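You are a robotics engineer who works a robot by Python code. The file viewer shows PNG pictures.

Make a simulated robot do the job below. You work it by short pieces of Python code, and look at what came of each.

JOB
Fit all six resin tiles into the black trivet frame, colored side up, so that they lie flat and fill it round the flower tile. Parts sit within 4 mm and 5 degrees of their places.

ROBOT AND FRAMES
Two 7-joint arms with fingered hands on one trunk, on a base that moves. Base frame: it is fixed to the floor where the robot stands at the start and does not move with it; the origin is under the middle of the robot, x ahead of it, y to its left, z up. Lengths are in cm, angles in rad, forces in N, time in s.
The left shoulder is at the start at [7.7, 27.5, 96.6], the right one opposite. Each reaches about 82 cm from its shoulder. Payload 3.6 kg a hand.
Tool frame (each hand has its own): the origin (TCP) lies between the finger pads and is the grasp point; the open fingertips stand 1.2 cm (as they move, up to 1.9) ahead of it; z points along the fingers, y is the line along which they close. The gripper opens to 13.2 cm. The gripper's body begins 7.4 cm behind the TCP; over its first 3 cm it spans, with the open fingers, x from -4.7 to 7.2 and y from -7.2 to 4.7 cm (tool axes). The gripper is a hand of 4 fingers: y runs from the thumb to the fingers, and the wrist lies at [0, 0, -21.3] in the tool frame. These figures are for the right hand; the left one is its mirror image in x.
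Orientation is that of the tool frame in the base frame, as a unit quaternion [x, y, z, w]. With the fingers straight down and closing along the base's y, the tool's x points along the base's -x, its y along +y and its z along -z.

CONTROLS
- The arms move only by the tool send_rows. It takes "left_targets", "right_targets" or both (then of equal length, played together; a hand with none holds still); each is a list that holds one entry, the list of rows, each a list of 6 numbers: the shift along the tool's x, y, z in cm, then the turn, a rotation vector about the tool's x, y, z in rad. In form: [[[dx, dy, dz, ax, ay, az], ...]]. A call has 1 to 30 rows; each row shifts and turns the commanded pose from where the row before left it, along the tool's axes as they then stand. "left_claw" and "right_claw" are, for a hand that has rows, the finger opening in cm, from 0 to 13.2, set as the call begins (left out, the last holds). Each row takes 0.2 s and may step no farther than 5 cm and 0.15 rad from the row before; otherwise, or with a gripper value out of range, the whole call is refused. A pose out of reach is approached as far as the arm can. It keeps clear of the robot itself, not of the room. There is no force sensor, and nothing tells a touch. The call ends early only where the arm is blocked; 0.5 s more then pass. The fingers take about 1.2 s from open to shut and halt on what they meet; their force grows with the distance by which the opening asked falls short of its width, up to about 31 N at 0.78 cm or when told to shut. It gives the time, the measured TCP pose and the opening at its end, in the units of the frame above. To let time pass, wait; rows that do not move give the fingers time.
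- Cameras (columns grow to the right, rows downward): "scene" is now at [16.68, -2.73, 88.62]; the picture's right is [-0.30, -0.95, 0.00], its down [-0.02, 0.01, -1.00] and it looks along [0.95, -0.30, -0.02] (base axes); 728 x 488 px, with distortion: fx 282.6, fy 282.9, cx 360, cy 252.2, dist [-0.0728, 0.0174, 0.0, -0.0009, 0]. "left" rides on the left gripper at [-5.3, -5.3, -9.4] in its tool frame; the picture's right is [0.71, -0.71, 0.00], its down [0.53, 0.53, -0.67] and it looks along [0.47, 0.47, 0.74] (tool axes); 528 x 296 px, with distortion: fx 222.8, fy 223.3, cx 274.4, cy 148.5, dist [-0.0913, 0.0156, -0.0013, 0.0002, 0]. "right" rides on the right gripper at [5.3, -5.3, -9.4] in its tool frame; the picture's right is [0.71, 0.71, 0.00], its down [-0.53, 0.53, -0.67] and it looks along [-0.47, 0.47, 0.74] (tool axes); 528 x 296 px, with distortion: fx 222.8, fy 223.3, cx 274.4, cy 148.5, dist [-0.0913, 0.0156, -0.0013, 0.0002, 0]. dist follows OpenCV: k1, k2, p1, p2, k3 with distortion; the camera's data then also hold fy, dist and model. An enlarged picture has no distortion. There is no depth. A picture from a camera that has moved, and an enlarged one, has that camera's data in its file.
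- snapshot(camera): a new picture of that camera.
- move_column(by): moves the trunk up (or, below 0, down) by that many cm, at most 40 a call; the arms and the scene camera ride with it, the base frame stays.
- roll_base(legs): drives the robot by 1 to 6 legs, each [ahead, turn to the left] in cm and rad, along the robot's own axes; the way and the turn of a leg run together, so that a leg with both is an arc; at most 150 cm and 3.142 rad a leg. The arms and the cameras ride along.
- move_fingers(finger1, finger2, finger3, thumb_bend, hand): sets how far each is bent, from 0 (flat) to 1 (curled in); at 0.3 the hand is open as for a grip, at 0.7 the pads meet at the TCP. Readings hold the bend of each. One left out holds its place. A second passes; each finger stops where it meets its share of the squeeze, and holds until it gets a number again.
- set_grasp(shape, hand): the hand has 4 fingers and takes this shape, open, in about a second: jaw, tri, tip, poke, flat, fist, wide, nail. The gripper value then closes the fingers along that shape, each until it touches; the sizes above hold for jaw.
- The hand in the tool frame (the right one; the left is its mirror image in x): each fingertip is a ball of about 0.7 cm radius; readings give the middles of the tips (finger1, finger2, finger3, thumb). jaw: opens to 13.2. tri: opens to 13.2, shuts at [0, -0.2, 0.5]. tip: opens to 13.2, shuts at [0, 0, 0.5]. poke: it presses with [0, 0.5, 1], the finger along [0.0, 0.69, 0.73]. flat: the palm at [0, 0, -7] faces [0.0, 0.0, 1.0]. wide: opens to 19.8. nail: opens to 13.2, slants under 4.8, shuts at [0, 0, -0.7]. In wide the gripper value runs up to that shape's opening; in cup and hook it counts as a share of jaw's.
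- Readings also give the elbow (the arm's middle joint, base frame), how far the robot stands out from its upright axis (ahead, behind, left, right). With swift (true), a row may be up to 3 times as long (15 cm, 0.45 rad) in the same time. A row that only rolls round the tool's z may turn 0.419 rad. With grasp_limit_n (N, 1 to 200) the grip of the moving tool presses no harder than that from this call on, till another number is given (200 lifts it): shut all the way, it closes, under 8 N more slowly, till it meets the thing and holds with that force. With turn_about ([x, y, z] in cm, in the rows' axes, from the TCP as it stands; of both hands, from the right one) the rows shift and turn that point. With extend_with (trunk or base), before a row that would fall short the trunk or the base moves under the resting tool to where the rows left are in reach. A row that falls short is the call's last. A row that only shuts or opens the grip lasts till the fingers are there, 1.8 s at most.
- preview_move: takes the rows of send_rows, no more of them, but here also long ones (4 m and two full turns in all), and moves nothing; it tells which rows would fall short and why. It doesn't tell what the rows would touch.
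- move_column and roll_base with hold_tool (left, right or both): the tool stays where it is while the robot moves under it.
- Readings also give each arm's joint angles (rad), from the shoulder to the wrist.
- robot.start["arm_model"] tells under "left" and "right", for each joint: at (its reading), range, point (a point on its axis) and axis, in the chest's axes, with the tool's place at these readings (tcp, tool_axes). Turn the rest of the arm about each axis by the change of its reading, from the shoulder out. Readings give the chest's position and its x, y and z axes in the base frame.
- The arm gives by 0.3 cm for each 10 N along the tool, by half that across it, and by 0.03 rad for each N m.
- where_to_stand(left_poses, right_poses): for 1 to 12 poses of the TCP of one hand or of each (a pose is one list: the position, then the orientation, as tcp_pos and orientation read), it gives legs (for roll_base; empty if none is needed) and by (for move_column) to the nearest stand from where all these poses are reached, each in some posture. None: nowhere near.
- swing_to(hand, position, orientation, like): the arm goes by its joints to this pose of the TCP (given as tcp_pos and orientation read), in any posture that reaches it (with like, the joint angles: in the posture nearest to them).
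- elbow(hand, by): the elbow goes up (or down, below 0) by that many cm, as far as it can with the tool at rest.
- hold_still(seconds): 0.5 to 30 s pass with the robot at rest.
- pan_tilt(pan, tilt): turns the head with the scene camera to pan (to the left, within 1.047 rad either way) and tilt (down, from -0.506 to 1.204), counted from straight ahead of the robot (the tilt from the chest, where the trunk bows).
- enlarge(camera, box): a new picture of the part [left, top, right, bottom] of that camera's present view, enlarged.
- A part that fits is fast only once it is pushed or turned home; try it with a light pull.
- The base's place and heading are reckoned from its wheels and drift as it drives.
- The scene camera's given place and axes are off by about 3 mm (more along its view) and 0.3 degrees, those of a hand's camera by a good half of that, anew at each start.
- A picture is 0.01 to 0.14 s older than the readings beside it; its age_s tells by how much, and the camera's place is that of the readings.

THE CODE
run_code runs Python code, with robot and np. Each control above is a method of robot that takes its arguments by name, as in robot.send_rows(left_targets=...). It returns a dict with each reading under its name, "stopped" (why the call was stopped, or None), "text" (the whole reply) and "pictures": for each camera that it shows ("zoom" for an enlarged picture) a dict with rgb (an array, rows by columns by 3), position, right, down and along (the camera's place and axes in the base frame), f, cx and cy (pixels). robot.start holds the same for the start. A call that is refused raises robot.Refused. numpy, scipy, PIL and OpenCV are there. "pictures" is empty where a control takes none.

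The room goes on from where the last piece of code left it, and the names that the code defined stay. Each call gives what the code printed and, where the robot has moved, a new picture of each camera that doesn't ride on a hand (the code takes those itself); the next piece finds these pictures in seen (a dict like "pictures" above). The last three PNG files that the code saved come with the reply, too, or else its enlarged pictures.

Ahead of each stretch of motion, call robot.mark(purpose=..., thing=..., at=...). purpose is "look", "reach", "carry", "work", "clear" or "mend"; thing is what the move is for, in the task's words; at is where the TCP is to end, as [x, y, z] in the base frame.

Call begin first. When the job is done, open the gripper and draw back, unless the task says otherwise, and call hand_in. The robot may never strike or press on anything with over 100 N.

Request:
begin()

```text
The code runs in /workdir/runs/start0.
clock: 0.0
left_tcp_pos: [39.65, 13.63, 95.22]
left_orientation: [0.0, 1.0, 0.0, -0.001]
left_gripper_width: 13.19
left_shape: jaw
left_bend: [0.3, 0.3, 0.3, 0.3]
left_fingertips: [[-7.28, 0.02, 0.57], [0.0, 7.34, 0.45], [7.29, -0.01, 0.43], [-0.05, -7.29, 0.49]]
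left_joint angles: [1.77, 0.848, -0.794, 1.878, -1.208, 2.011, -0.033]
left_elbow: [35.75, 39.34, 103.53]
right_tcp_pos: [50.99, -27.57, 103.26]
right_orientation: [0.0, 1.0, 0.0, 0.0]
right_gripper_width: 13.19
right_shape: jaw
right_bend: [0.3, 0.3, 0.3, 0.3]
right_fingertips: [[7.23, 0.04, 0.52], [0.06, 7.17, 0.52], [-7.19, -0.02, 0.58], [0.0, -7.36, 0.5]]
right_joint angles: [2.082, 1.1, -1.236, 1.297, 1.943, -2.011, -0.812]
right_elbow: [30.5, -43.26, 111.64]
trunk travel left (down, up): [-22.5, 45.1]
robot x, y, heading: [-0.36, 0.07, -0.001]
stands out: [59.0, 25.0, 46.1, 49.8]
chest position: [3.48, -0.03, 94.7]
chest axes: [[0.9867, 0.0, -0.1625], [0.0, 1.0, 0.0], [0.1625, 0.0, 0.9867]]
head pan, tilt: [-0.307, 0.017]
at 0 s; pictures: scene
```

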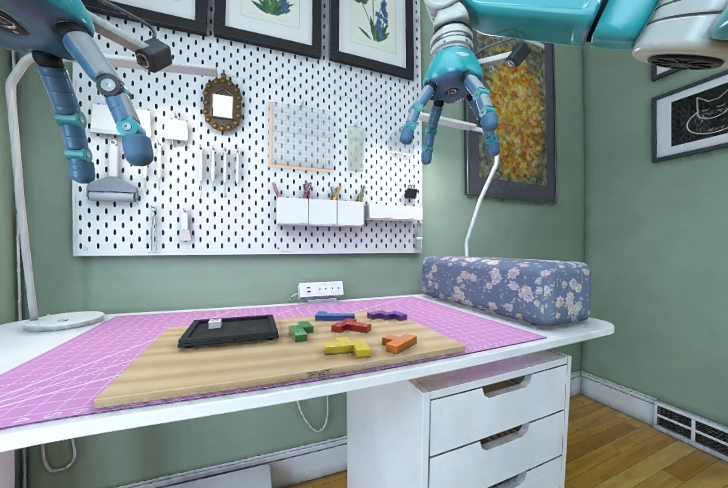

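```python
from PIL import Image
import cv2, json
print(robot.start.keys())
for k,v in robot.start.items():
    if k not in('pictures','text'): print(k,v)
p=robot.start['pictures']['scene']
print({k:v for k,v in p.items() if k!='rgb'})
r=robot.enlarge(camera='scene',box=[160,280,440,400])
Image.fromarray(r['pictures']['zoom']['rgb']).save('z.png')
print(r['text'])
for c in ['left','right']:
    r=robot.snapshot(camera=c)
    print(r['text'])
    Image.fromarray(r['pictures'][c]['rgb']).save(c+'.png')
```

```text
dict_keys(['stopped', 'text', 'clock', 'left_tcp_pos', 'left_orientation', 'left_gripper_width', 'left_shape', 'left_bend', 'left_fingertips', 'left_joint angles', 'left_elbow', 'right_tcp_pos', 'right_orientation', 'right_gripper_width', 'right_shape', 'right_bend', 'right_fingertips', 'right_joint angles', 'right_elbow', 'trunk travel left (down, up)', 'robot x, y, heading', 'stands out', 'chest position', 'chest axes', 'head pan, tilt', 'pictures', 'arm_model'])
stopped None
clock 0.0
left_tcp_pos [39.65, 13.63, 95.22]
left_orientation [0.0, 1.0, 0.0, -0.001]
left_gripper_width 13.19
left_shape jaw
left_bend [0.3, 0.3, 0.3, 0.3]
left_fingertips [[-7.28, 0.02, 0.57], [0.0, 7.34, 0.45], [7.29, -0.01, 0.43], [-0.05, -7.29, 0.49]]
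left_joint angles [1.77, 0.848, -0.794, 1.878, -1.208, 2.011, -0.033]
left_elbow [35.75, 39.34, 103.53]
right_tcp_pos [50.99, -27.57, 103.26]
right_orientation [0.0, 1.0, 0.0, 0.0]
right_gripper_width 13.19
right_shape jaw
right_bend [0.3, 0.3, 0.3, 0.3]
right_fingertips [[7.23, 0.04, 0.52], [0.06, 7.17, 0.52], [-7.19, -0.02, 0.58], [0.0, -7.36, 0.5]]
right_joint angles [2.082, 1.1, -1.236, 1.297, 1.943, -2.011, -0.812]
right_elbow [30.5, -43.26, 111.64]
trunk travel left (down, up) [-22.5, 45.1]
robot x, y, heading [-0.36, 0.07, -0.001]
stands out [59.0, 25.0, 46.1, 49.8]
chest position [3.48, -0.03, 94.7]
chest axes [[0.9867, 0.0, -0.1625], [0.0, 1.0, 0.0], [0.1625, 0.0, 0.9867]]
head pan, tilt [-0.307, 0.017]
arm_model {'left': {'at': [1.77064, 0.84753, -0.79465, 1.87867, -1.20864, 2.01062, -0.03264], 'range': [[-1.15192, 2.96706], [-0.40143, 2.56563], [-2.56563, 2.56563], [0.03491, 2.51327], [-2.86234, 2.86234], [-2.00713, 2.00713], [-3.00197, 3.00197]], 'point': [[1.87, 21.46, 0.14], [3.84, 27.55, 2.44], [11.67, 31.74, 5.4], [30.59, 39.15, 13.91], [32.75, 31.35, 19.19], [31.98, 13.64, 27.51], [32.87, 13.64, 22.09]], 'axis': [[0.0003, -0.9553, -0.2955], [-0.1995, -0.2896, 0.9361], [-0.8365, -0.4473, -0.3166], [0.4999, -0.3862, -0.7752], [0.0396, 0.9044, -0.425], [0.9862, 0.0331, 0.1623], [-0.1624, 0.0, 0.9867]], 'slides': [False, False, False, False, False, False, False], 'tcp': [35.43, 13.64, 6.51], 'tool_axes': [[-0.9867, -0.0004, -0.1624], [-0.0004, 1.0, 0.0], [0.1624, 0.0, -0.9867]]}, 'right': {'at': [2.08183, 1.09973, -1.23622, 1.29661, 1.94273, -2.01114, -0.8121], 'range': [[-1.15192, 2.96706], [-0.40143, 2.56563], [-2.56563, 2.56563], [0.03491, 2.51327], [-2.86234, 2.86234], [-2.00713, 2.00713], [-3.00197, 3.00197]], 'point': [[1.87, -21.46, 0.14], [3.62, -27.38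, 3.0], [9.31, -32.85, 8.04], [23.82, -43.24, 20.95], [30.51, -39.78, 27.0], [41.84, -27.58, 37.33], [42.73, -27.59, 31.9]], 'axis': [[-0.0003, -0.9553, 0.2955], [0.4901, -0.2578, -0.8327], [0.6073, -0.5844, 0.5383], [-0.6683, -0.0093, 0.7439], [0.5781, 0.6229, 0.5271], [0.6791, -0.7254, 0.1124], [0.1628, -0.0004, -0.9867]], 'slides': [False, False, False, False, False, False, False], 'tcp': [45.3, -27.59, 16.32], 'tool_axes': [[-0.9867, -0.0005, -0.1628], [-0.0004, 1.0, -0.0005], [0.1628, -0.0004, -0.9867]]}}
{'position': array([16.68, -2.73, 88.62]), 'right': array([-3.021e-01, -9.533e-01,  3.000e-04]), 'down': array([-0.0183,  0.0054, -0.9998]), 'along': array([ 0.9531, -0.302 , -0.0191]), 'f': 282.6, 'cx': 360.0, 'cy': 252.2, 'fy': 282.9, 'dist': array([-0.0728,  0.0174,  0.    , -0.0009,  0.    ]), 'model': 'radial', 'age_s': 0.112}
2.49 times; it has an f, cx and cy of its own
taken
taken
at 0 s; pictures: z.png, left.png, right.png
```

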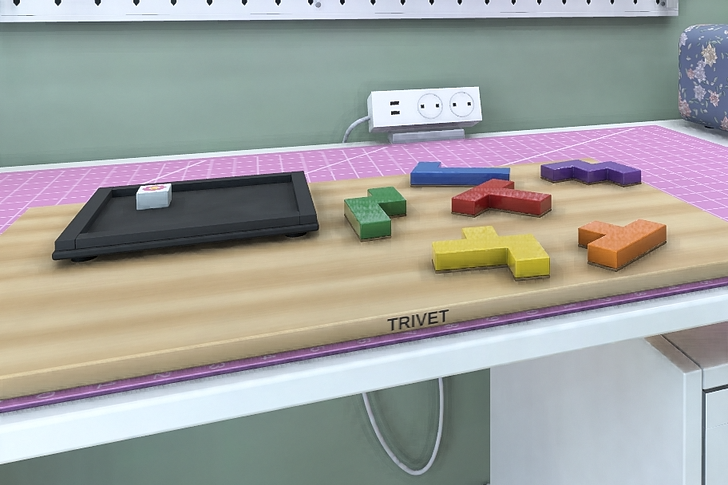

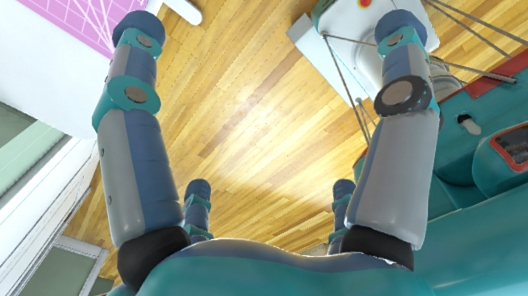

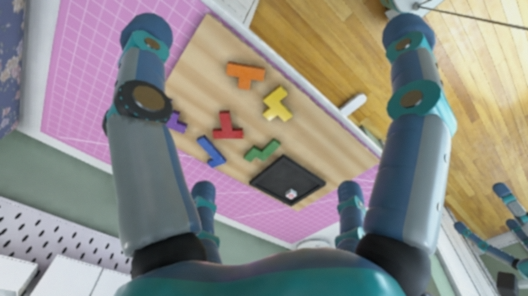

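```python
from scipy.spatial.transform import Rotation as Rot
def save(p,name,s=1):
    im=Image.fromarray(p['rgb'])
    if s!=1: im=im.resize((int(im.width*s),int(im.height*s)),Image.LANCZOS)
    im.save(name)
def cam(p): return {k:v for k,v in p.items() if k!='rgb'}
def zoom(c,box,name=None,s=1):
    r=robot.enlarge(camera=c,box=box); p=r['pictures']['zoom']
    if name: save(p,name,s)
    return p
def ray(p,u,v):
    fy=p.get('fy',p['f'])
    K=np.array([[p['f'],0,p['cx']],[0,fy,p['cy']],[0,0,1.]])
    d=p.get('dist',None)
    if d is None: x,y=(u-p['cx'])/p['f'],(v-p['cy'])/fy
    else:
        x,y=cv2.undistortPointsIter(np.array([[[u,v]]],float),K,np.array(d,float),None,None,(3,50,1e-9))[0,0]
    r=np.array(p['right'])*x+np.array(p['down'])*y+np.array(p['along'])
    return np.array(p['position'],float),r/np.linalg.norm(r)
def onz(p,u,v,z):
    o,r=ray(p,u,v); return o+r*(z-o[2])/r[2]
def proj(p,X):
    X=np.atleast_2d(np.array(X,float))-np.array(p['position'])
    M=np.array([p['right'],p['down'],p['along']])
    c=X@np.linalg.inv(M)
    x=c[:,0]/c[:,2];y=c[:,1]/c[:,2]
    d=p.get('dist',None)
    if d is not None:
        k1,k2,p1,p2,k3=d; r2=x*x+y*y; g=1+k1*r2+k2*r2*r2+k3*r2**3
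        x,y=x*g+2*p1*x*y+p2*(r2+2*x*x), y*g+p1*(r2+2*y*y)+2*p2*x*y
    return np.stack([p['f']*x+p['cx'],p.get('fy',p['f'])*y+p['cy']],1)
def tri(obs):
    A=np.zeros((3,3));b=np.zeros(3)
    for p,u,v in obs:
        o,r=ray(p,u,v);M=np.eye(3)-np.outer(r,r);A+=M;b+=M@o
    X=np.linalg.solve(A,b)
    return X,[np.round(proj(p,X)[0]-[u,v],1) for p,u,v in obs]
R0=zoom('right',[160,45,340,225],'r0.png',1.5)
print(cam(R0),R0['rgb'].shape)
S0a=zoom('scene',[170,295,295,370],'s0a.png')
S0b=zoom('scene',[285,295,425,375],'s0b.png')
print(cam(S0a),cam(S0b),S0a['rgb'].shape)
```

```text
{'position': array([ 45.95, -32.88, 112.63]), 'right': array([-0.706 ,  0.7082, -0.001 ]), 'down': array([0.5267, 0.5261, 0.6678]), 'along': array([ 0.4734,  0.4709, -0.7444]), 'f': 353.0, 'cx': 305.2, 'cy': 170.5, 'age_s': 0.095} (296, 528, 3)
{'position': array([16.68, -2.73, 88.62]), 'right': array([-3.021e-01, -9.533e-01,  3.000e-04]), 'down': array([-0.0183,  0.0054, -0.9998]), 'along': array([ 0.9531, -0.302 , -0.0191]), 'f': 1553.7, 'cx': 1087.0, 'cy': -212.6, 'age_s': 0.112} {'position': array([16.68, -2.73, 88.62]), 'right': array([-3.021e-01, -9.533e-01,  3.000e-04]), 'down': array([-0.0183,  0.0054, -0.9998]), 'along': array([ 0.9531, -0.302 , -0.0191]), 'f': 1443.7, 'cx': 389.7, 'cy': -185.6, 'age_s': 0.112} (485, 728, 3)
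at 0 s; pictures: r0.png, s0a.png, s0b.png
```

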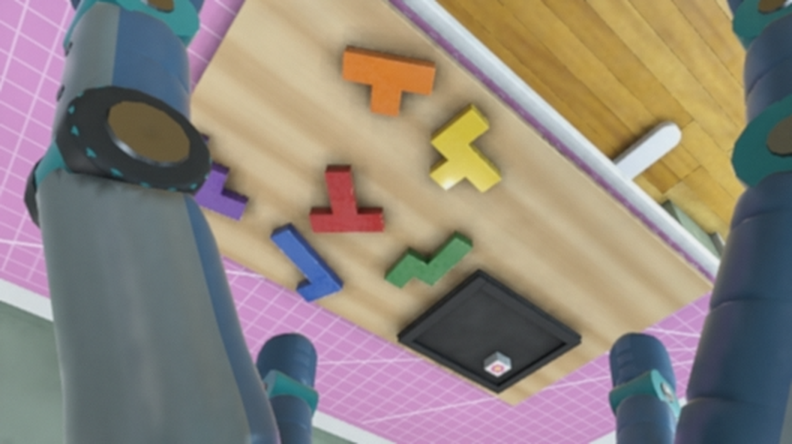

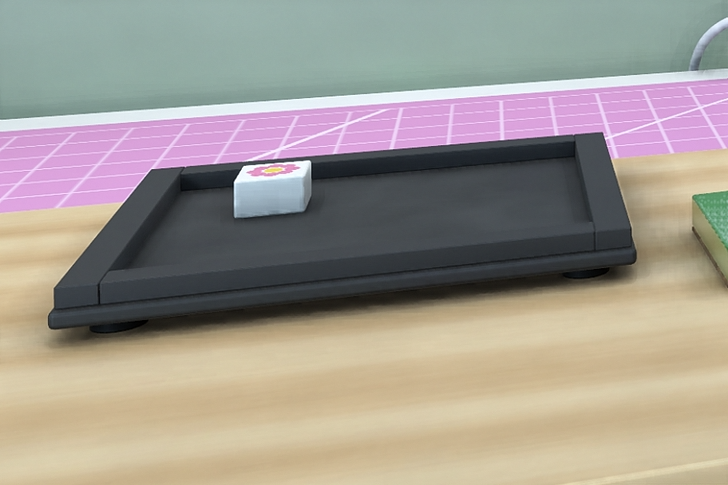

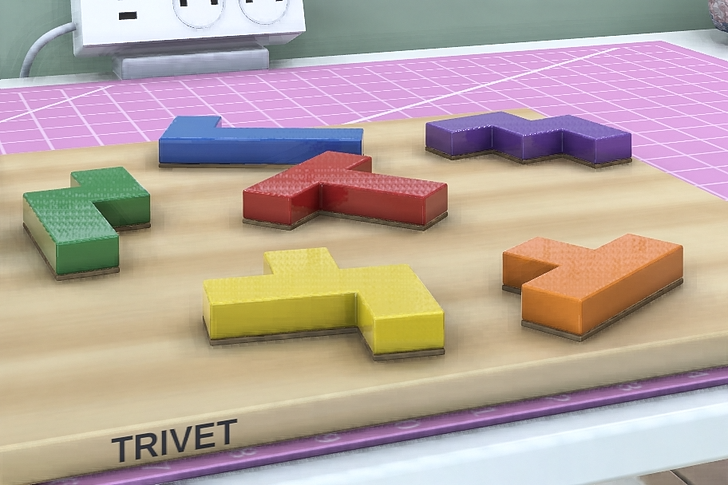

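```python
k=1/1.5
pts={'fr_nl':((54,288),(580,338),S0a),'fr_nr':((631,229),(480,270),S0a),'fr_fr':((603,133),(399,337),S0a),'fr_fl':((151,169),(499,391),S0a),
'flower':((272,170),(497,368),S0a),
'or_a':((583,301),(435,66),S0b),'or_b':((683,244),(344,50),S0b),'ye_a':((444,311),(473,107),S0b),'red':((426,198),(329,169),S0b)}
for n,(a,b,S) in pts.items():
    X,e=tri([(S,*a),(R0,b[0]*k,b[1]*k)]);print(n,X.round(2),e)
```

```text
fr_nl [70.85 12.78 72.24] [array([8.8, 8.1]), array([1. , 1.8])]
fr_nr [71.49 -4.03 72.38] [array([6.3, 5.2]), array([0.7, 1.6])]
fr_fr [85.63 -3.11 72.52] [array([3.1, 2.8]), array([0.4, 0.9])]
fr_fl [84.77 13.61 72.51] [array([4. , 3.9]), array([0.5, 1. ])]
flower [80.88  8.78 73.17] [array([1.5, 1.4]), array([0.2, 0.4])]
or_a [ 58.89 -22.57  72.09] [array([-2.3, -1.1]), array([-0.1, -0.7])]
or_b [ 62.83 -28.35  72.19] [array([-2.5, -1.1]), array([-0.2, -0.9])]
ye_a [ 59.2  -17.98  72.14] [array([-0.6, -0.4]), array([-0. , -0.2])]
red [ 73.11 -22.41  71.4 ] [array([4.9, 2.8]), array([0.5, 1.6])]
at 0 s; pictures: none, as the robot has not moved
```

```python
S=robot.start['pictures']['scene']
for n,uv,z in [('edge',(0,433),69.5),('edge',(300,385),69.5),('edge',(600,329),69.5),('board',(95,402),70.8),('board',(464,346),70.8),('board',(167,328),70.8),('drawer',(430,392),64),('drawer',(570,356),64),('drawerback',(347,392),58)]:
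    print(n,onz(S,*uv,z).round(1))
def qdown(yaw):  # tool z down; yaw 0 = start orientation
    return (Rot.from_euler('z',yaw)*Rot.from_quat([0,1,0,0])).as_quat()
def P(x,y,z,yaw=0): return [x,y,z]+list(map(float,qdown(yaw)))
r=robot.where_to_stand(right_poses=[P(84,11,72),P(73,11,72),P(84,-2,72),P(61,-25,72),P(84,-35,72),P(84,11,80)])
print(r['text'])
r=robot.where_to_stand(left_poses=[P(84,11,72),P(73,11,72),P(84,-2,72),P(61,-25,72),P(84,-35,72),P(84,11,80)])
print(r['text'])
save(S,'s.png',2)
L0=zoom('left',[0,0,528,296],'l.png',2)
r=robot.snapshot(camera='right');save(r['pictures']['right'],'r.png',2);RR=r['pictures']['right']
```

```text
edge [53.2 24.5 69.5]
edge [55.5 -6.3 69.5]
edge [ 59.1 -75.1  69.5]
board [54.6 17.2 70.8]
board [ 58.3 -35.6  70.8]
board [86.4 19.7 70.8]
drawer [ 57.4 -28.1  64. ]
drawer [ 60.  -66.4  64. ]
drawerback [ 72.9 -17.7  58. ]
legs: [[0.0, 0.464], [33.54, 0.0], [0.0, -0.202]]
by: 0.0
legs: [[0.0, -0.785], [42.43, 0.0], [0.0, 0.524]]
by: 0.0
at 0 s; pictures: scene, s.png, l.png, r.png
```

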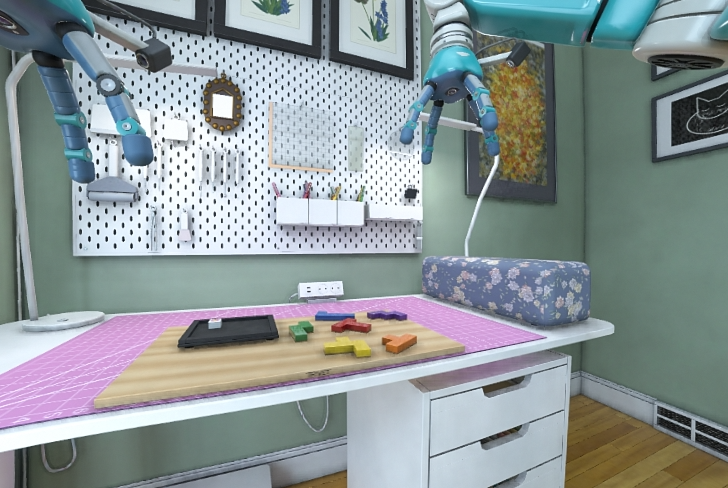

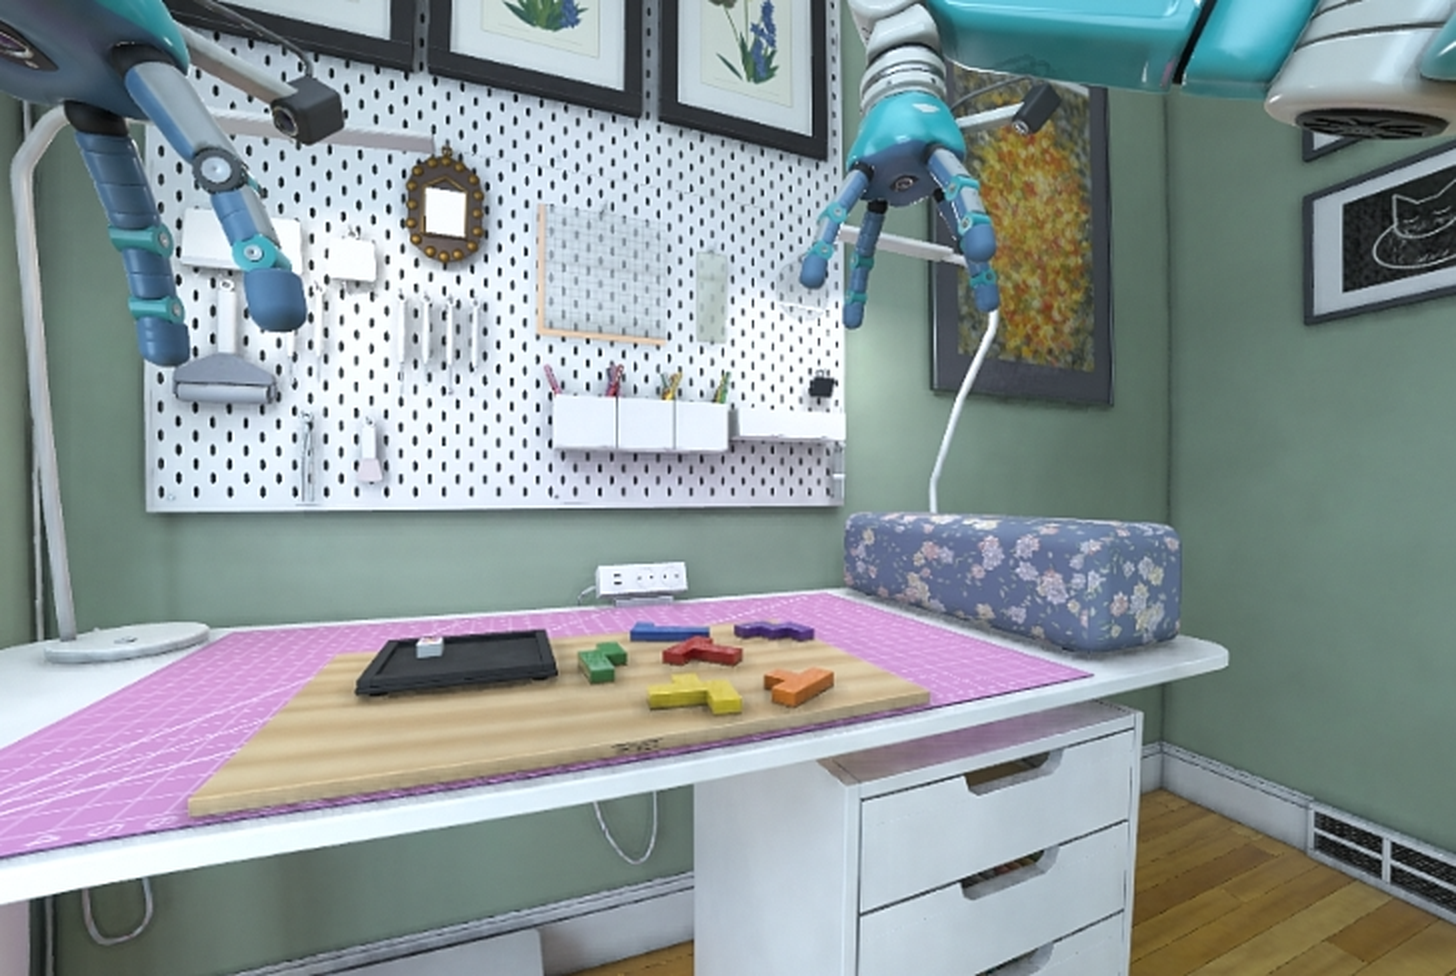

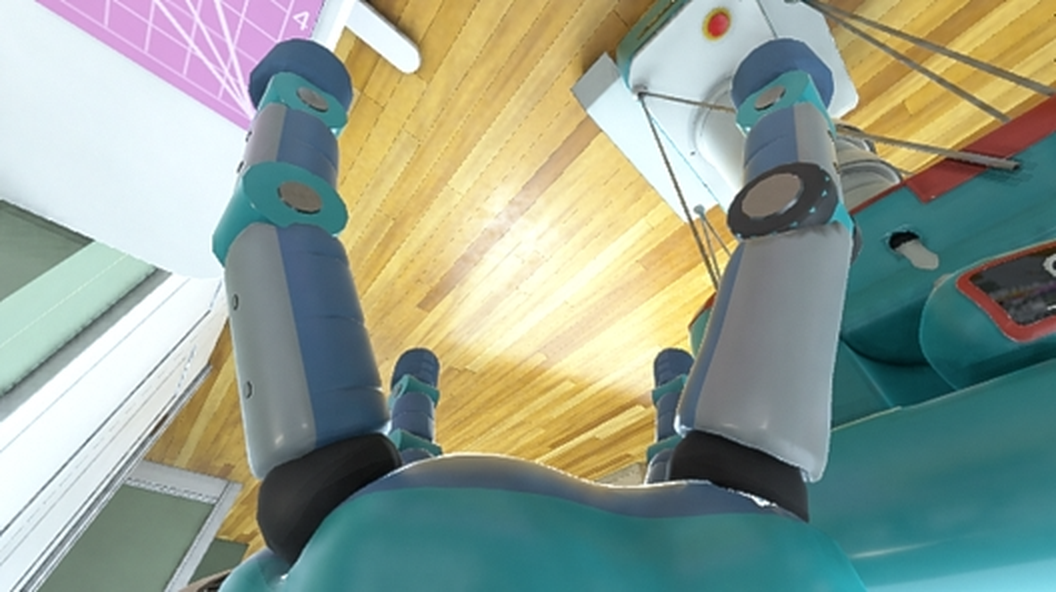

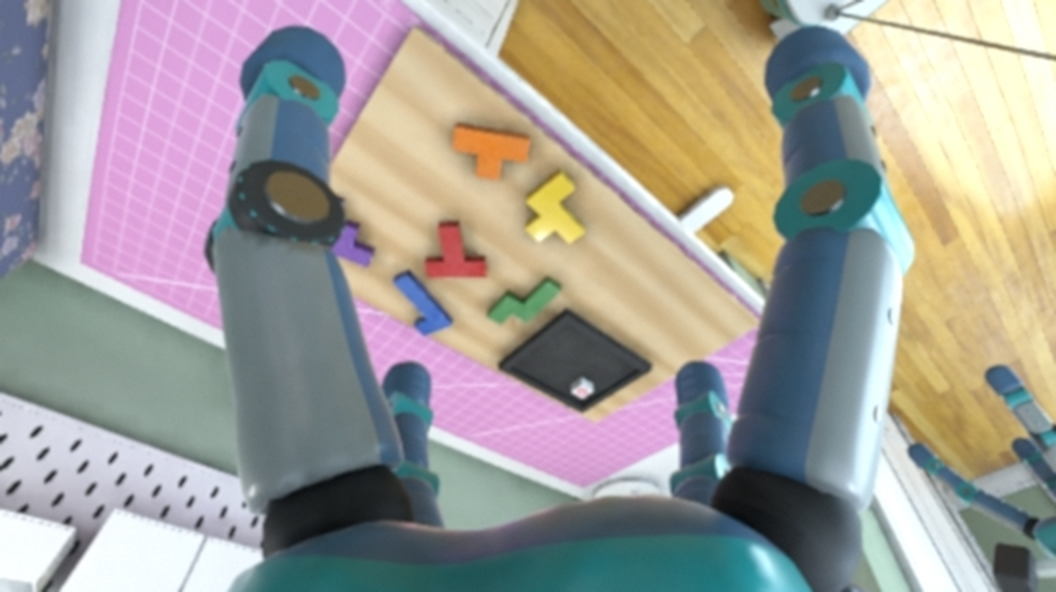

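```python
r=robot.snapshot(camera='left');LL=r['pictures']['left']
for z in (0,10,20,30):
    print(z,[onz(LL,u/2,v/2,z).round(1)[:2] for u,v in [(575,90),(610,55),(690,215),(630,85),(717,22),(415,65)]], [onz(RR,u/2,v/2,z).round(1)[:2] for u,v in [(728,195),(765,10),(830,12)]])
print(tri([(LL,415/2,62/2),(RR,725/2,195/2)]))
print(tri([(LL,640/2,93/2),(RR,831/2,12/2)]))
a=zoom('left',[270,0,528,200],'l.png',2)
a=zoom('scene',[0,0,364,244],'s.png',1.5)
a=zoom('scene',[364,0,728,244],'s2.png',1.5)
```

```text
0 [array([18.5, 26.2]), array([18.6, 15.8]), array([-27.7,  26.1]), array([10.6, 16.6]), array([ 8. , -4.7]), array([47.5, 47.2])] [array([53.7, 47.1]), array([22.7, 11.9]), array([11.7, 22.5])]
10 [array([21. , 24.5]), array([21.1, 15.1]), array([-20.8,  24.4]), array([13.9, 15.8]), array([11.6, -3.5]), array([47.3, 43.5])] [array([53., 40.]), array([24.8,  8. ]), array([14.7, 17.6])]
20 [array([23.5, 22.8]), array([23.6, 14.3]), array([-13.8,  22.7]), array([17.2, 15. ]), array([15.1, -2.2]), array([47. , 39.8])] [array([52.3, 32.9]), array([26.8,  4. ]), array([17.8, 12.7])]
30 [array([26.1, 21.1]), array([26.2, 13.6]), array([-6.9, 21. ]), array([20.5, 14.3]), array([18.6, -1. ]), array([46.8, 36.1])] [array([51.6, 25.8]), array([28.9,  0. ]), array([20.8,  7.7])]
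(array([50.98112078, 45.48695299,  2.04401188]), [array([-5.5, -6.2]), array([ 5.3, -3. ])])
(array([15.24282496, 14.6409039 , 17.05022087]), [array([-2.1, -3.3]), array([ 4., -2.])])
at 0 s; pictures: l.png, s.png, s2.png
```

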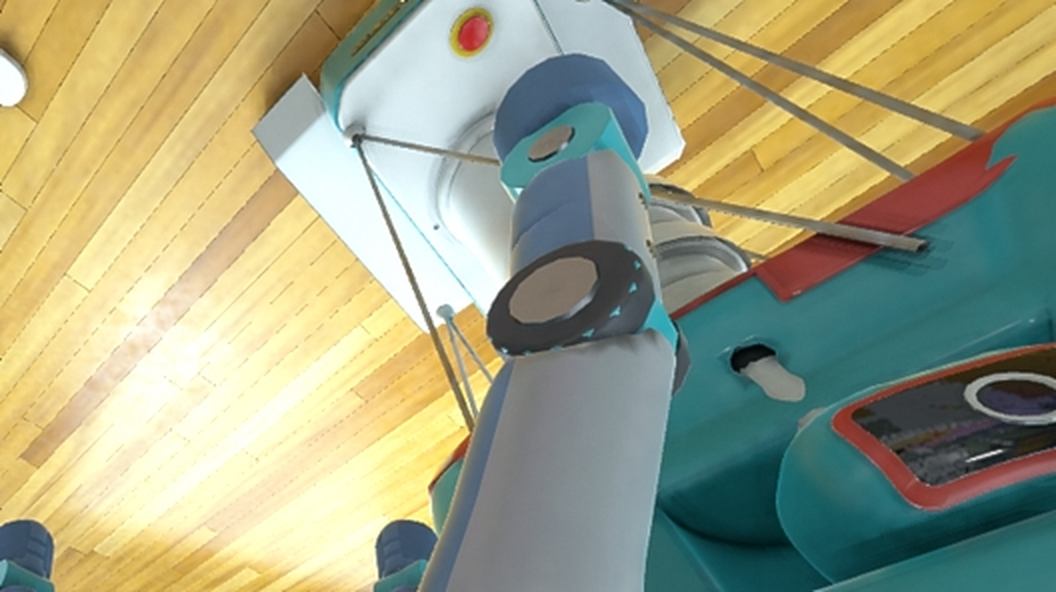

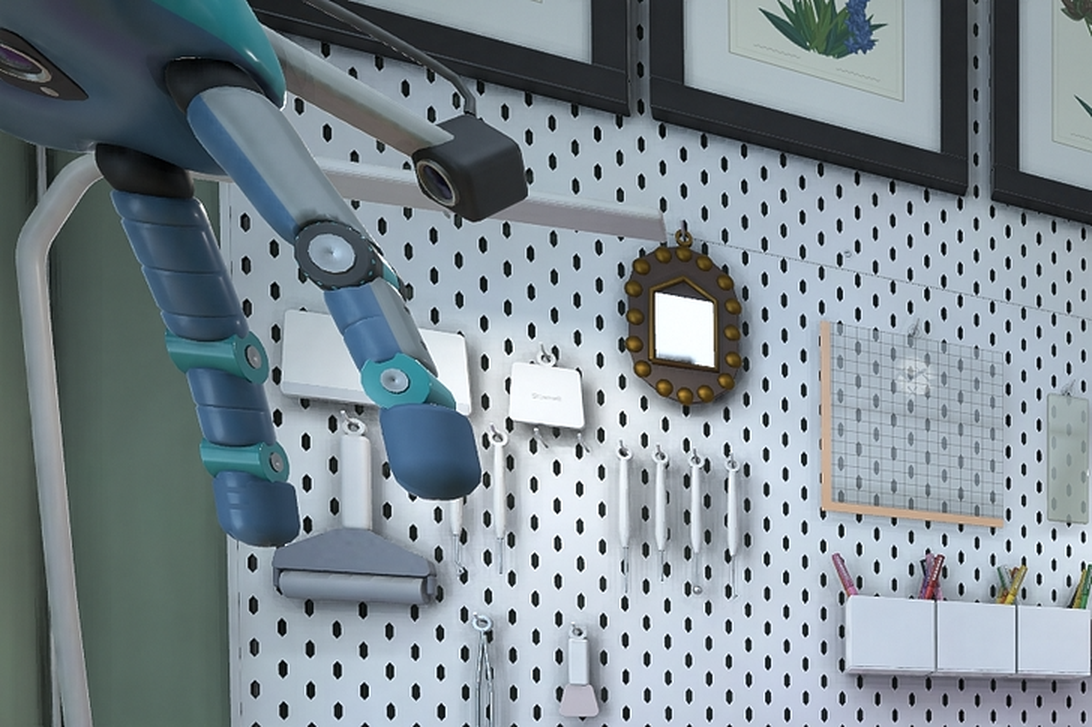

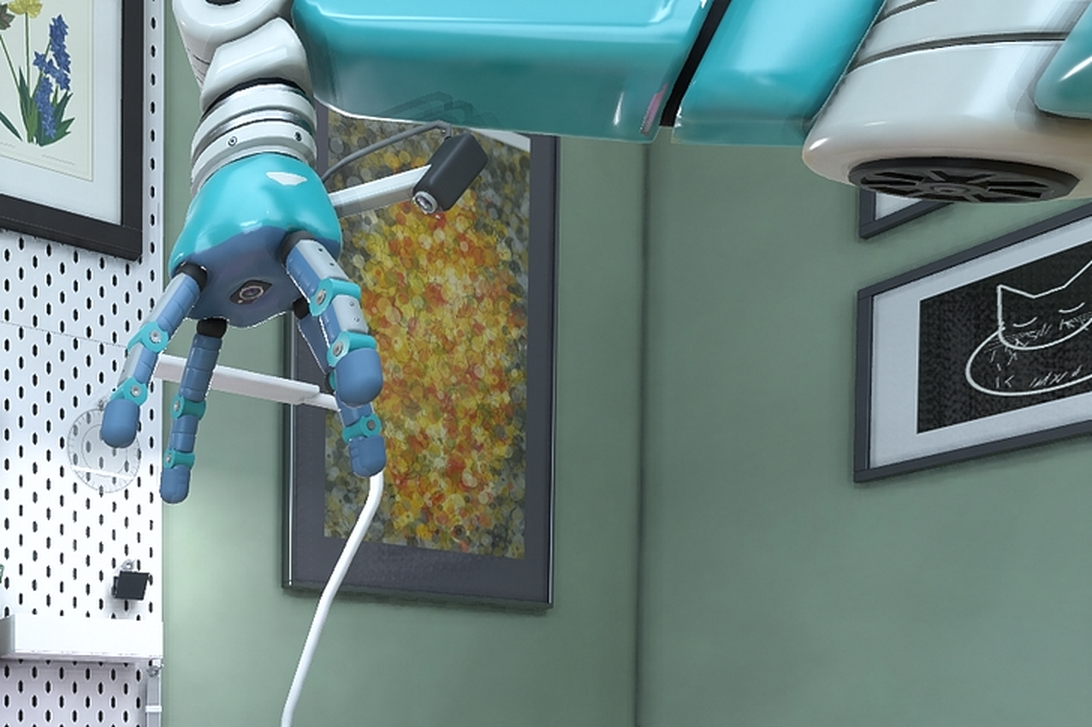

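```python
robot.mark(purpose='look',thing='trivet frame and resin tiles',at=[51,-27.6,123])
r=robot.move_column(by=20)
print(r['text'])
r=robot.pan_tilt(pan=-0.25,tilt=0.6)
print(r['text'])
```

```text
clock: 2.9
left_tcp_pos: [39.77, 13.52, 115.22]
left_orientation: [0.0, 1.0, 0.0, 0.0]
left_gripper_width: 13.19
left_shape: jaw
left_bend: [0.3, 0.3, 0.3, 0.3]
left_fingertips: [[-7.28, 0.02, 0.57], [0.0, 7.34, 0.45], [7.29, -0.01, 0.43], [-0.05, -7.29, 0.49]]
left_joint angles: [1.658, 0.803, -0.843, 1.775, -1.262, 1.995, -0.145]
left_elbow: [33.15, 38.82, 123.81]
right_tcp_pos: [50.92, -27.64, 123.13]
right_orientation: [0.0, 1.0, -0.001, -0.003]
right_gripper_width: 13.19
right_shape: jaw
right_bend: [0.3, 0.3, 0.3, 0.3]
right_fingertips: [[7.23, 0.04, 0.52], [0.06, 7.17, 0.52], [-7.19, -0.02, 0.58], [0.0, -7.36, 0.5]]
right_joint angles: [1.943, 0.977, -1.236, 1.122, 1.883, -2.018, -0.918]
right_elbow: [28.89, -40.9, 131.64]
trunk travel left (down, up): [-42.5, 25.1]
robot x, y, heading: [-0.36, 0.07, -0.001]
stands out: [59.0, 25.0, 45.8, 47.5]
chest position: [0.69, 0.05, 114.41]
chest axes: [[0.9995, 0.0, -0.0308], [0.0, 1.0, -0.0001], [0.0308, 0.0001, 0.9995]]
head pan, tilt: [-0.307, 0.017]
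clock: 4.3
left_tcp_pos: [39.64, 13.68, 115.22]
left_orientation: [0.0, 1.0, 0.0, 0.001]
left_gripper_width: 13.19
left_shape: jaw
left_bend: [0.3, 0.3, 0.3, 0.3]
left_fingertips: [[-7.28, 0.02, 0.57], [0.0, 7.34, 0.45], [7.29, -0.01, 0.43], [-0.05, -7.29, 0.49]]
left_joint angles: [1.658, 0.803, -0.843, 1.775, -1.262, 1.995, -0.143]
left_elbow: [32.88, 39.15, 124.05]
right_tcp_pos: [50.93, -27.6, 123.22]
right_orientation: [0.0, 1.0, -0.001, -0.003]
right_gripper_width: 13.19
right_shape: jaw
right_bend: [0.3, 0.3, 0.3, 0.3]
right_fingertips: [[7.23, 0.04, 0.52], [0.06, 7.17, 0.52], [-7.19, -0.02, 0.58], [0.0, -7.36, 0.5]]
right_joint angles: [1.943, 0.977, -1.236, 1.124, 1.883, -2.018, -0.915]
right_elbow: [28.89, -40.9, 131.64]
trunk travel left (down, up): [-42.5, 25.1]
robot x, y, heading: [-0.36, 0.07, -0.001]
stands out: [59.0, 25.0, 45.8, 47.5]
chest position: [0.66, 0.04, 114.42]
chest axes: [[0.9995, 0.0, -0.0304], [0.0, 1.0, 0.0], [0.0304, 0.0, 0.9995]]
head pan, tilt: [-0.25, 0.599]
at 4 s; pictures: scene
```

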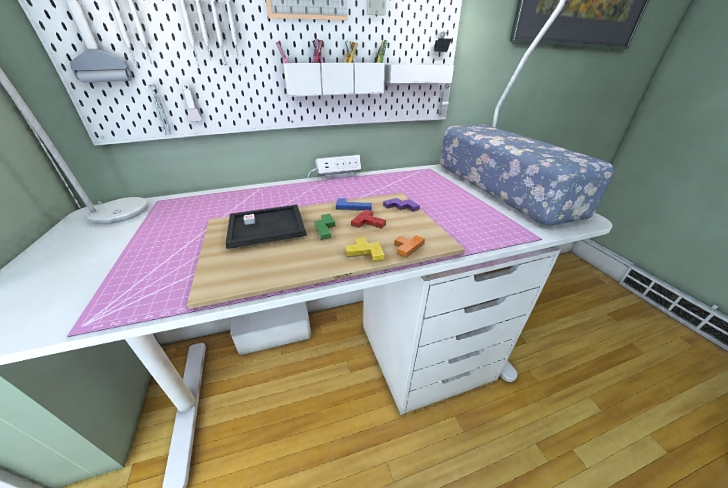

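```python
S1=seen['scene'];print(cam(S1))
for n,uv,z in [('drawer fl',(401,414),0),('drawer fr',(503,378),0),('drawer bl',(364,330),0),('box',(240,354),0),('box',(311,338),0),('foot',(175,480),2),('lampbase',(117,212),71)]:
    print(n,onz(S1,*uv,z).round(1))
print('edge',tri([(S,612,325),(S1,611,224)]))
print('board nl',tri([(S,95,402),(S1,187,304)]))
print('board nr',tri([(S,464,346),(S1,464,249)]))
S1a=zoom('scene',[205,185,326,266],'s1a.png',1.5)
S1b=zoom('scene',[308,185,429,266],'s1b.png',1.5)
R1=zoom('right',[170,45,310,205],'r1.png',2)
```

```text
{'position': array([ 16.27,  -2.19, 103.81]), 'right': array([-2.469e-01, -9.691e-01,  2.000e-04]), 'down': array([-0.5471,  0.1392, -0.8254]), 'along': array([ 0.7998, -0.2039, -0.5646]), 'f': 282.6, 'cx': 360.0, 'cy': 252.2, 'fy': 282.9, 'dist': array([-0.0728,  0.0174,  0.    , -0.0009,  0.    ]), 'model': 'radial', 'age_s': 0.096}
drawer fl [ 60.  -28.6   0. ]
drawer fr [ 62.4 -73.4   0. ]
drawer bl [100.7 -25.7   0. ]
box [100.7  29.8   0. ]
box [102.1  -1.2   0. ]
foot [56.4 45.   2. ]
lampbase [98.3 46.  71. ]
edge (array([ 62.41391011, -85.5397369 ,  68.538796  ]), [array([-0.4, -0.1]), array([0.3, 0.1])])
board nl (array([56.22633896, 18.06105752, 70.04052101]), [array([ 0.1, -0. ]), array([-0.1,  0. ])])
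board nr (array([ 59.18361928, -36.23114554,  70.44500729]), [array([-0.1, -0. ]), array([0.1, 0. ])])
at 4 s; pictures: s1a.png, s1b.png, r1.png
```

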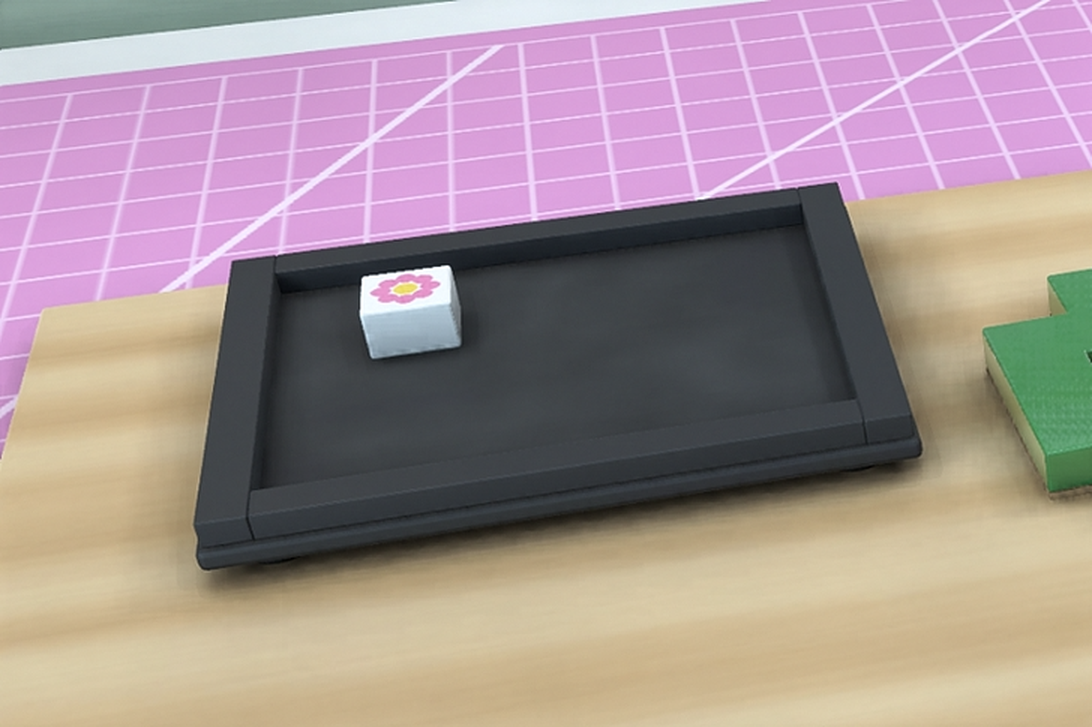

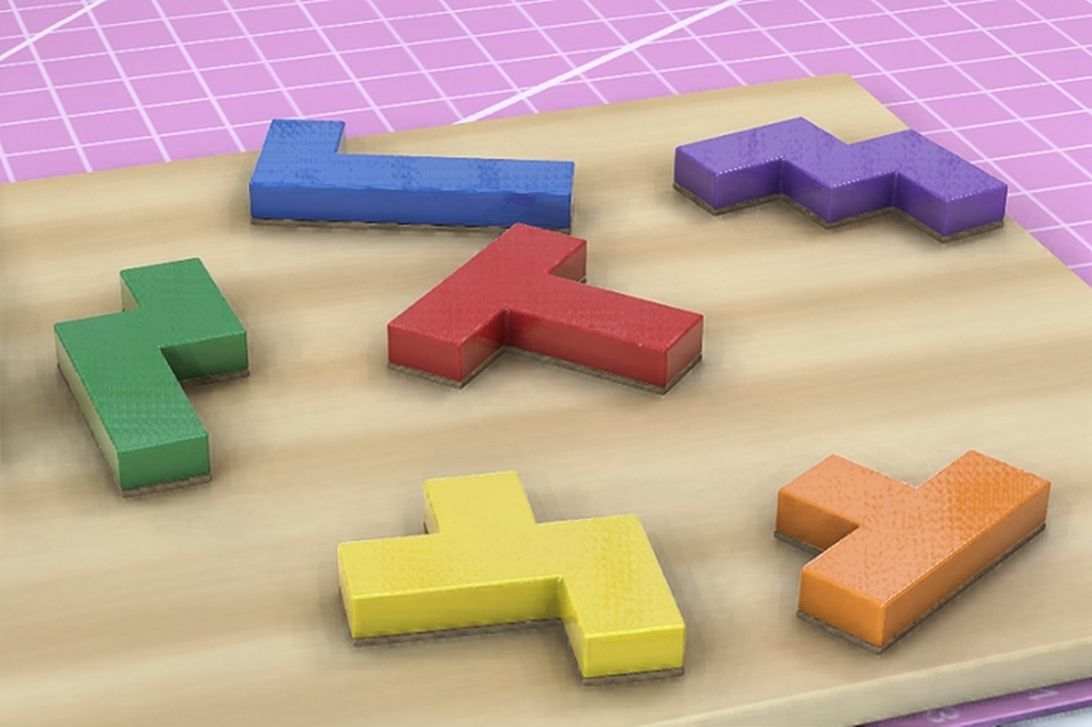

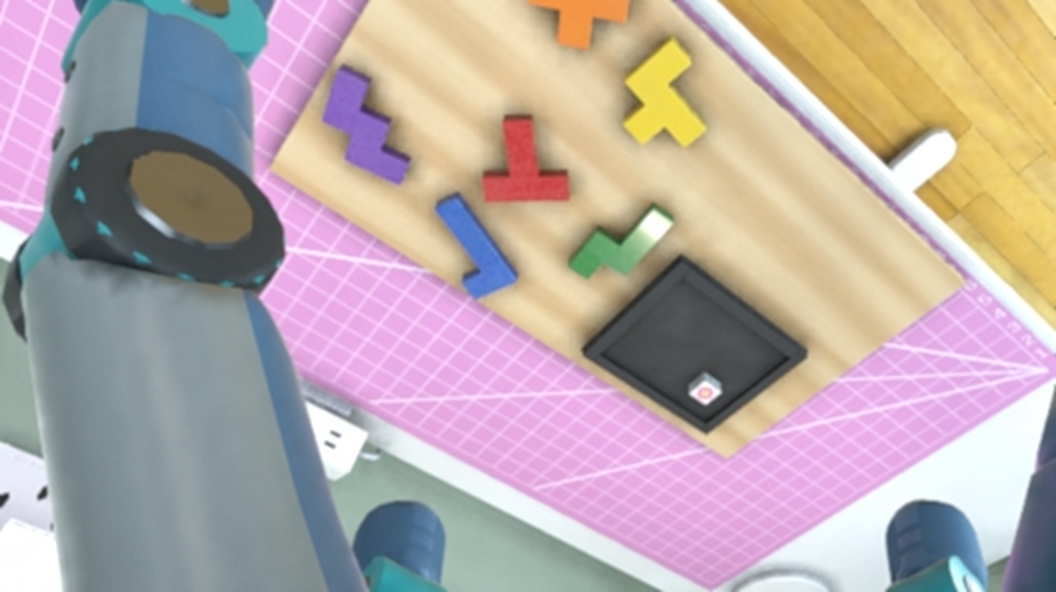

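```python
k=1/1.5
for n,a,b,A,B in [('in_nl',(101,271),(249,491),S0a,S1a),('in_nr',(594,222),(858,401),S0a,S1a),('in_fr',(574,141),(801,205),S0a,S1a),('out_fr',(603,133),(836,183),S0a,S1a),('out_fl',(151,169),(232,261),S0a,S1a),('out_nl',(54,288),(195,525),S0a,S1a),('fl_top',(234,181),(360,308),S0a,S1a),('fl_bot',(235,217),(371,359),S0a,S1a),
 ('ye_top',(444,311),(685,624),S0b,S1b),('ye_bot',(444,355),(682,675),S0b,S1b),('or_top',(583,301),(885,605),S0b,S1b),('or_bot',(581,342),(880,653),S0b,S1b),('re_top',(426,198),(668,350),S0b,S1b),('re_bot',(424,231),(665,393),S0b,S1b),('gr_top',(55,245),(118,452),S0b,S1b),('gr_bot',(56,281),(123,496),S0b,S1b),('pu_top',(597,139),(946,202),S0b,S1b),('pu_bot',(596,169),(943,242),S0b,S1b)]:
    X,e=tri([(A,*a),(B,b[0]*k,b[1]*k)]);print(n,X.round(2),e)
def rect(p,x0,x1,y0,y1,z,s=30):
    xs=np.arange(x1,x0,-1/s);ys=np.arange(y1,y0,-1/s)
    G=np.stack(np.meshgrid(xs,ys,indexing='ij'),-1).reshape(-1,2)
    uv=proj(p,np.c_[G,np.full(len(G),z)]).reshape(len(xs),len(ys),2).astype(np.float32)
    return cv2.remap(p['rgb'],uv[...,0],uv[...,1],cv2.INTER_CUBIC)
a=rect(S1a,56,92,-8,18,71.9,22);b=rect(S1b,56,92,-38,-8,71.5,22)
Image.fromarray(np.hstack([a,b])).save('top.png')
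```

```text
in_nl [71.6  11.85 72.7 ] [array([ 4. , -0.8]), array([-3.1,  0.9])]
in_nr [72.59 -2.63 72.61] [array([ 0.1, -0. ]), array([-0.1,  0. ])]
in_fr [84.56 -1.85 72.65] [array([ 0.7, -0.1]), array([-0.7,  0.1])]
out_fr [86.06 -2.98 72.55] [array([-0.1,  0. ]), array([ 0.1, -0. ])]
out_fl [84.7  13.71 72.69] [array([ 0.6, -0.1]), array([-0.5,  0.1])]
out_nl [70.46 12.86 72.63] [array([ 1.5, -0.3]), array([-1.1,  0.3])]
fl_top [79.84  9.85 73.18] [array([ 1.4, -0.2]), array([-1.2,  0.3])]
fl_bot [79.03  9.71 72.06] [array([ 0.1, -0. ]), array([-0.,  0.])]
ye_top [ 59.3  -18.06  72.08] [array([ 0.6, -0. ]), array([-0.6, -0. ])]
ye_bot [ 59.33 -18.07  70.67] [array([ 0.6, -0. ]), array([-0.6, -0. ])]
or_top [ 59.01 -22.7   72.  ] [array([-0.3, -0. ]), array([0.3, 0. ])]
or_bot [ 59.08 -22.7   70.63] [array([0.8, 0. ]), array([-0.7, -0.1])]
re_top [ 71.37 -21.61  72.06] [array([ 0.2, -0. ]), array([-0.2, -0. ])]
re_bot [ 71.56 -21.62  70.67] [array([ 0.9, -0. ]), array([-0.9, -0. ])]
gr_top [69.72 -6.92 72.08] [array([ 1.4, -0.2]), array([-1.3,  0.2])]
gr_bot [69.87 -6.96 70.72] [array([ 1.3, -0.2]), array([-1.3,  0.2])]
pu_top [ 77.56 -32.11  72.23] [array([-0.9, -0. ]), array([0.9, 0.1])]
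pu_bot [ 78.09 -32.37  70.67] [array([0.1, 0. ]), array([-0.1, -0. ])]
at 4 s; pictures: top.png
```

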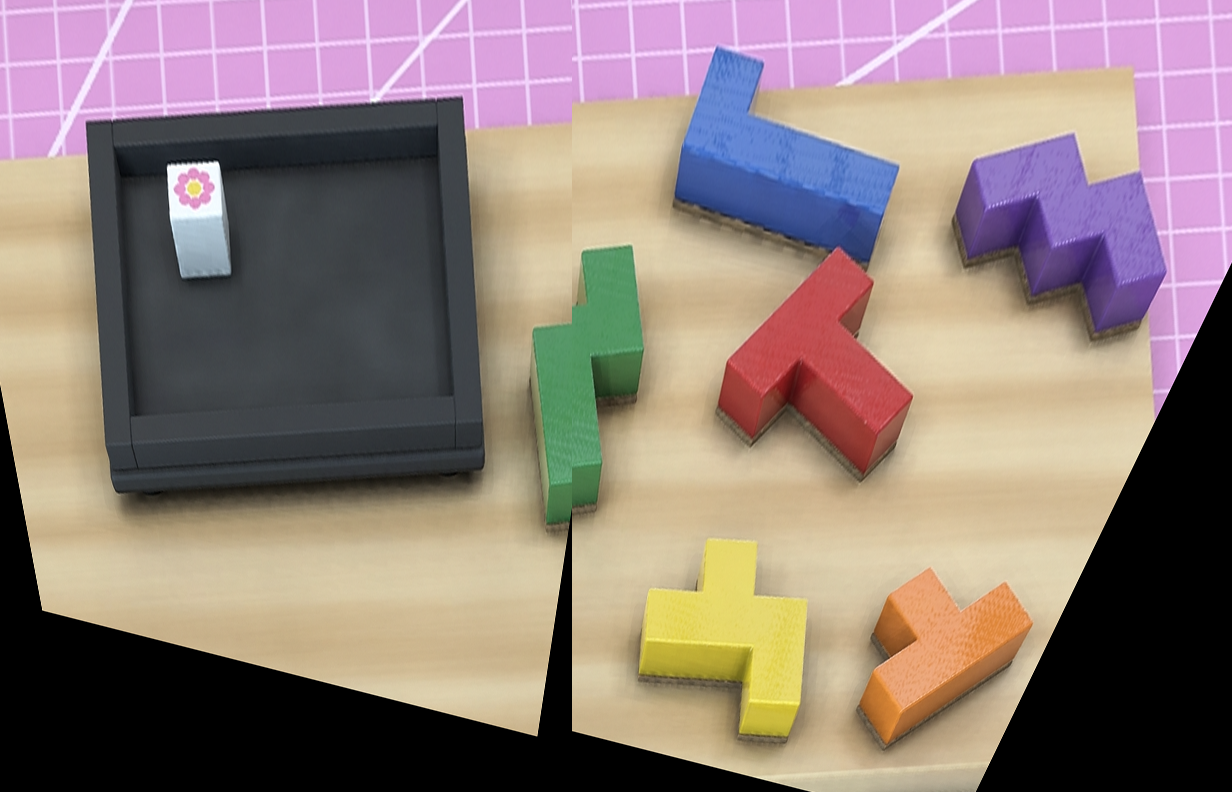

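```python
# cells (u right, v up) seen from above
def cells(s):
    rows=s.split('/');return [(i,len(rows)-1-j) for j,r in enumerate(rows) for i,c in enumerate(r) if c=='X']
SH={'blue':cells('X.../XXXX'),'green':cells('.X/XX/X./X.'),'red':cells('XXX/.X./.X.'),'purple':cells('XX./.XX/..X'),'yellow':cells('.X./XXX/..X'),'orange':cells('.X./XXX')}
def rotc(c,k):
    for _ in range(k): c=[(-y,x) for x,y in c]
    return c
def solve(fl):
    free={(i,j) for i in range(6) for j in range(5)}-{fl};out=[]
    def rec(free,left,pl):
        if not left: out.append(dict(pl));return
        t=min(free)
        for n in left:
            for k in range(4):
                c=rotc(SH[n],k);m=min(c);d=(t[0]-m[0],t[1]-m[1]);cc={(x+d[0],y+d[1]) for x,y in c}
                if cc<=free: rec(free-cc,[l for l in left if l!=n],pl+[(n,(k,d,cc))])
    rec(free,list(SH),[]);return out
def show(s):
    for j in range(4,-1,-1): print(' '.join(next((n[0].upper() for n in s if (i,j) in s[n][2]),'*') for i in range(6)))
    print({n:s[n][:2] for n in s})
for fl in [(1,3),(1,4)]:
    sols=solve(fl);print(fl,len(sols))
    for s in sols: show(s)
```

```text
(1, 3) 1
G G G R R R
O * G G R B
O O P Y R B
O P P Y Y B
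P P Y Y B B
{'purple': (3, (0, 2)), 'orange': (3, (0, 3)), 'green': (3, (0, 4)), 'yellow': (3, (2, 2)), 'red': (0, (3, 2)), 'blue': (1, (5, 0))}
(1, 4) 0
at 4 s; pictures: none, as the robot has not moved
```

```python
from scipy.optimize import least_squares
SOL=solve((1,3))[0]
AM=robot.start['arm_model']['right']
def fk(q,AM=AM):
    R=np.eye(3);t=np.zeros(3);pts=[]
    for i in range(7):
        a=np.array(AM['axis'][i]);a=a/np.linalg.norm(a);p=np.array(AM['point'][i])
        pts.append(R@p+t)
        Ri=Rot.from_rotvec(a*(q[i]-AM['at'][i])).as_matrix()
        t=R@(p-Ri@p)+t;R=R@Ri
    return R@np.array(AM['tcp'])+t,R@np.array(AM['tool_axes']).T,pts
lo,hi=np.array(AM['range']).T
def ik(X,yaw,base,q0,chest=(1.0,0,114.4),pitch=0.03):
    Rb=Rot.from_euler('z',base[2]).as_matrix();Rc=Rb@Rot.from_euler('y',pitch).as_matrix();c=Rb@np.array(chest)+[base[0],base[1],0]
    Xc=Rc.T@(np.array(X)-c);Rt=Rc.T@Rot.from_quat(qdown(yaw)).as_matrix()
    def f(q):
        p,R,_=fk(q);return np.r_[p-Xc,30*Rot.from_matrix(R.T@Rt).as_rotvec(),0.05*(q-q0)]
    s=least_squares(f,np.clip(q0,lo+1e-3,hi-1e-3),bounds=(lo,hi))
    return s.x,np.linalg.norm(s.fun[:6]),Rc@fk(s.x)[2][3]+c
q0=np.array(r['right_joint angles'])
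print(fk(q0)[0])
qs=np.array([1.3,0.9,-1.0,1.3,1.5,-1.6,-0.9])
for base in [(28,3,0.2),(28,6,0.35),(30,2,0.12),(26,5,0.38)]:
    print(base)
    for X,yaw in [((82,7,72),0),((78,10,72),0),((79.5,-29,71),0),((62,-24,71),0),((62,-15,71),0)]:
        q,e,el=ik(X,yaw,base,qs);print('  ',X,q.round(2),round(e,2),el.round(0))
L1=zoom('left',[230,0,528,296],'l.png',2)
```

```text
[ 49.79704076 -27.59701174  10.37484875]
(28, 3, 0.2)
   (82, 7, 72) [ 1.17  0.18 -1.24  0.77  1.21 -1.29 -0.56] 0.0 [ 65. -15. 102.]
   (78, 10, 72) [ 1.15  0.15 -1.26  0.9   1.17 -1.32 -0.4 ] 0.0 [ 65. -14. 102.]
   (79.5, -29, 71) [ 0.74  1.11 -1.13  1.51  1.28 -1.14 -0.82] 0.0 [ 59. -45. 105.]
   (62, -24, 71) [ 0.49  1.23 -1.15  2.17  0.9  -1.21 -0.26] 0.0 [ 53. -49. 104.]
   (62, -15, 71) [ 0.58  0.95 -1.17  2.12  0.85 -1.41 -0.11] 0.0 [ 57. -43.  99.]
(28, 6, 0.35)
   (82, 7, 72) [ 1.01  0.54 -1.19  1.22  1.16 -1.33 -0.35] 0.0 [ 70. -18. 101.]
   (78, 10, 72) [ 1.    0.48 -1.21  1.31  1.11 -1.37 -0.22] 0.0 [ 69. -17. 100.]
   (79.5, -29, 71) [ 0.58  1.39 -1.16  1.64  1.38 -0.95 -0.8 ] 0.0 [ 61. -43. 109.]
   (62, -24, 71) [ 0.33  1.49 -1.2   2.26  0.84 -0.97 -0.14] 0.0 [ 57. -46. 110.]
   (62, -15, 71) [ 0.39  1.2  -1.12  2.26  0.8  -1.28 -0.03] 0.0 [ 59. -42. 102.]
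(30, 2, 0.12)
   (82, 7, 72) [ 1.21  0.02 -1.26  0.64  1.22 -1.28 -0.6 ] 0.0 [ 64. -14. 103.]
   (78, 10, 72) [ 1.19  0.01 -1.29  0.79  1.17 -1.31 -0.44] 0.0 [ 64. -14. 102.]
   (79.5, -29, 71) [ 0.79  1.02 -1.15  1.51  1.24 -1.19 -0.79] 0.0 [ 59. -46. 104.]
   (62, -24, 71) [ 0.53  1.12 -1.17  2.16  0.88 -1.29 -0.27] 0.0 [ 53. -50. 102.]
   (62, -15, 71) [ 0.63  0.84 -1.22  2.1   0.84 -1.46 -0.11] 0.0 [ 57. -43.  97.]
(26, 5, 0.38)
   (82, 7, 72) [ 1.03  0.53 -1.19  1.14  1.19 -1.32 -0.4 ] 0.0 [ 69. -17. 102.]
   (78, 10, 72) [ 1.02  0.48 -1.2   1.23  1.13 -1.35 -0.26] 0.0 [ 68. -16. 101.]
   (79.5, -29, 71) [ 0.59  1.38 -1.15  1.59  1.41 -0.96 -0.82] 0.0 [ 61. -43. 109.]
   (62, -24, 71) [ 0.35  1.49 -1.19  2.23  0.88 -0.97 -0.15] 0.0 [ 56. -46. 110.]
   (62, -15, 71) [ 0.41  1.2  -1.11  2.23  0.84 -1.27 -0.04] 0.0 [ 59. -42. 103.]
at 4 s; pictures: l.png
```

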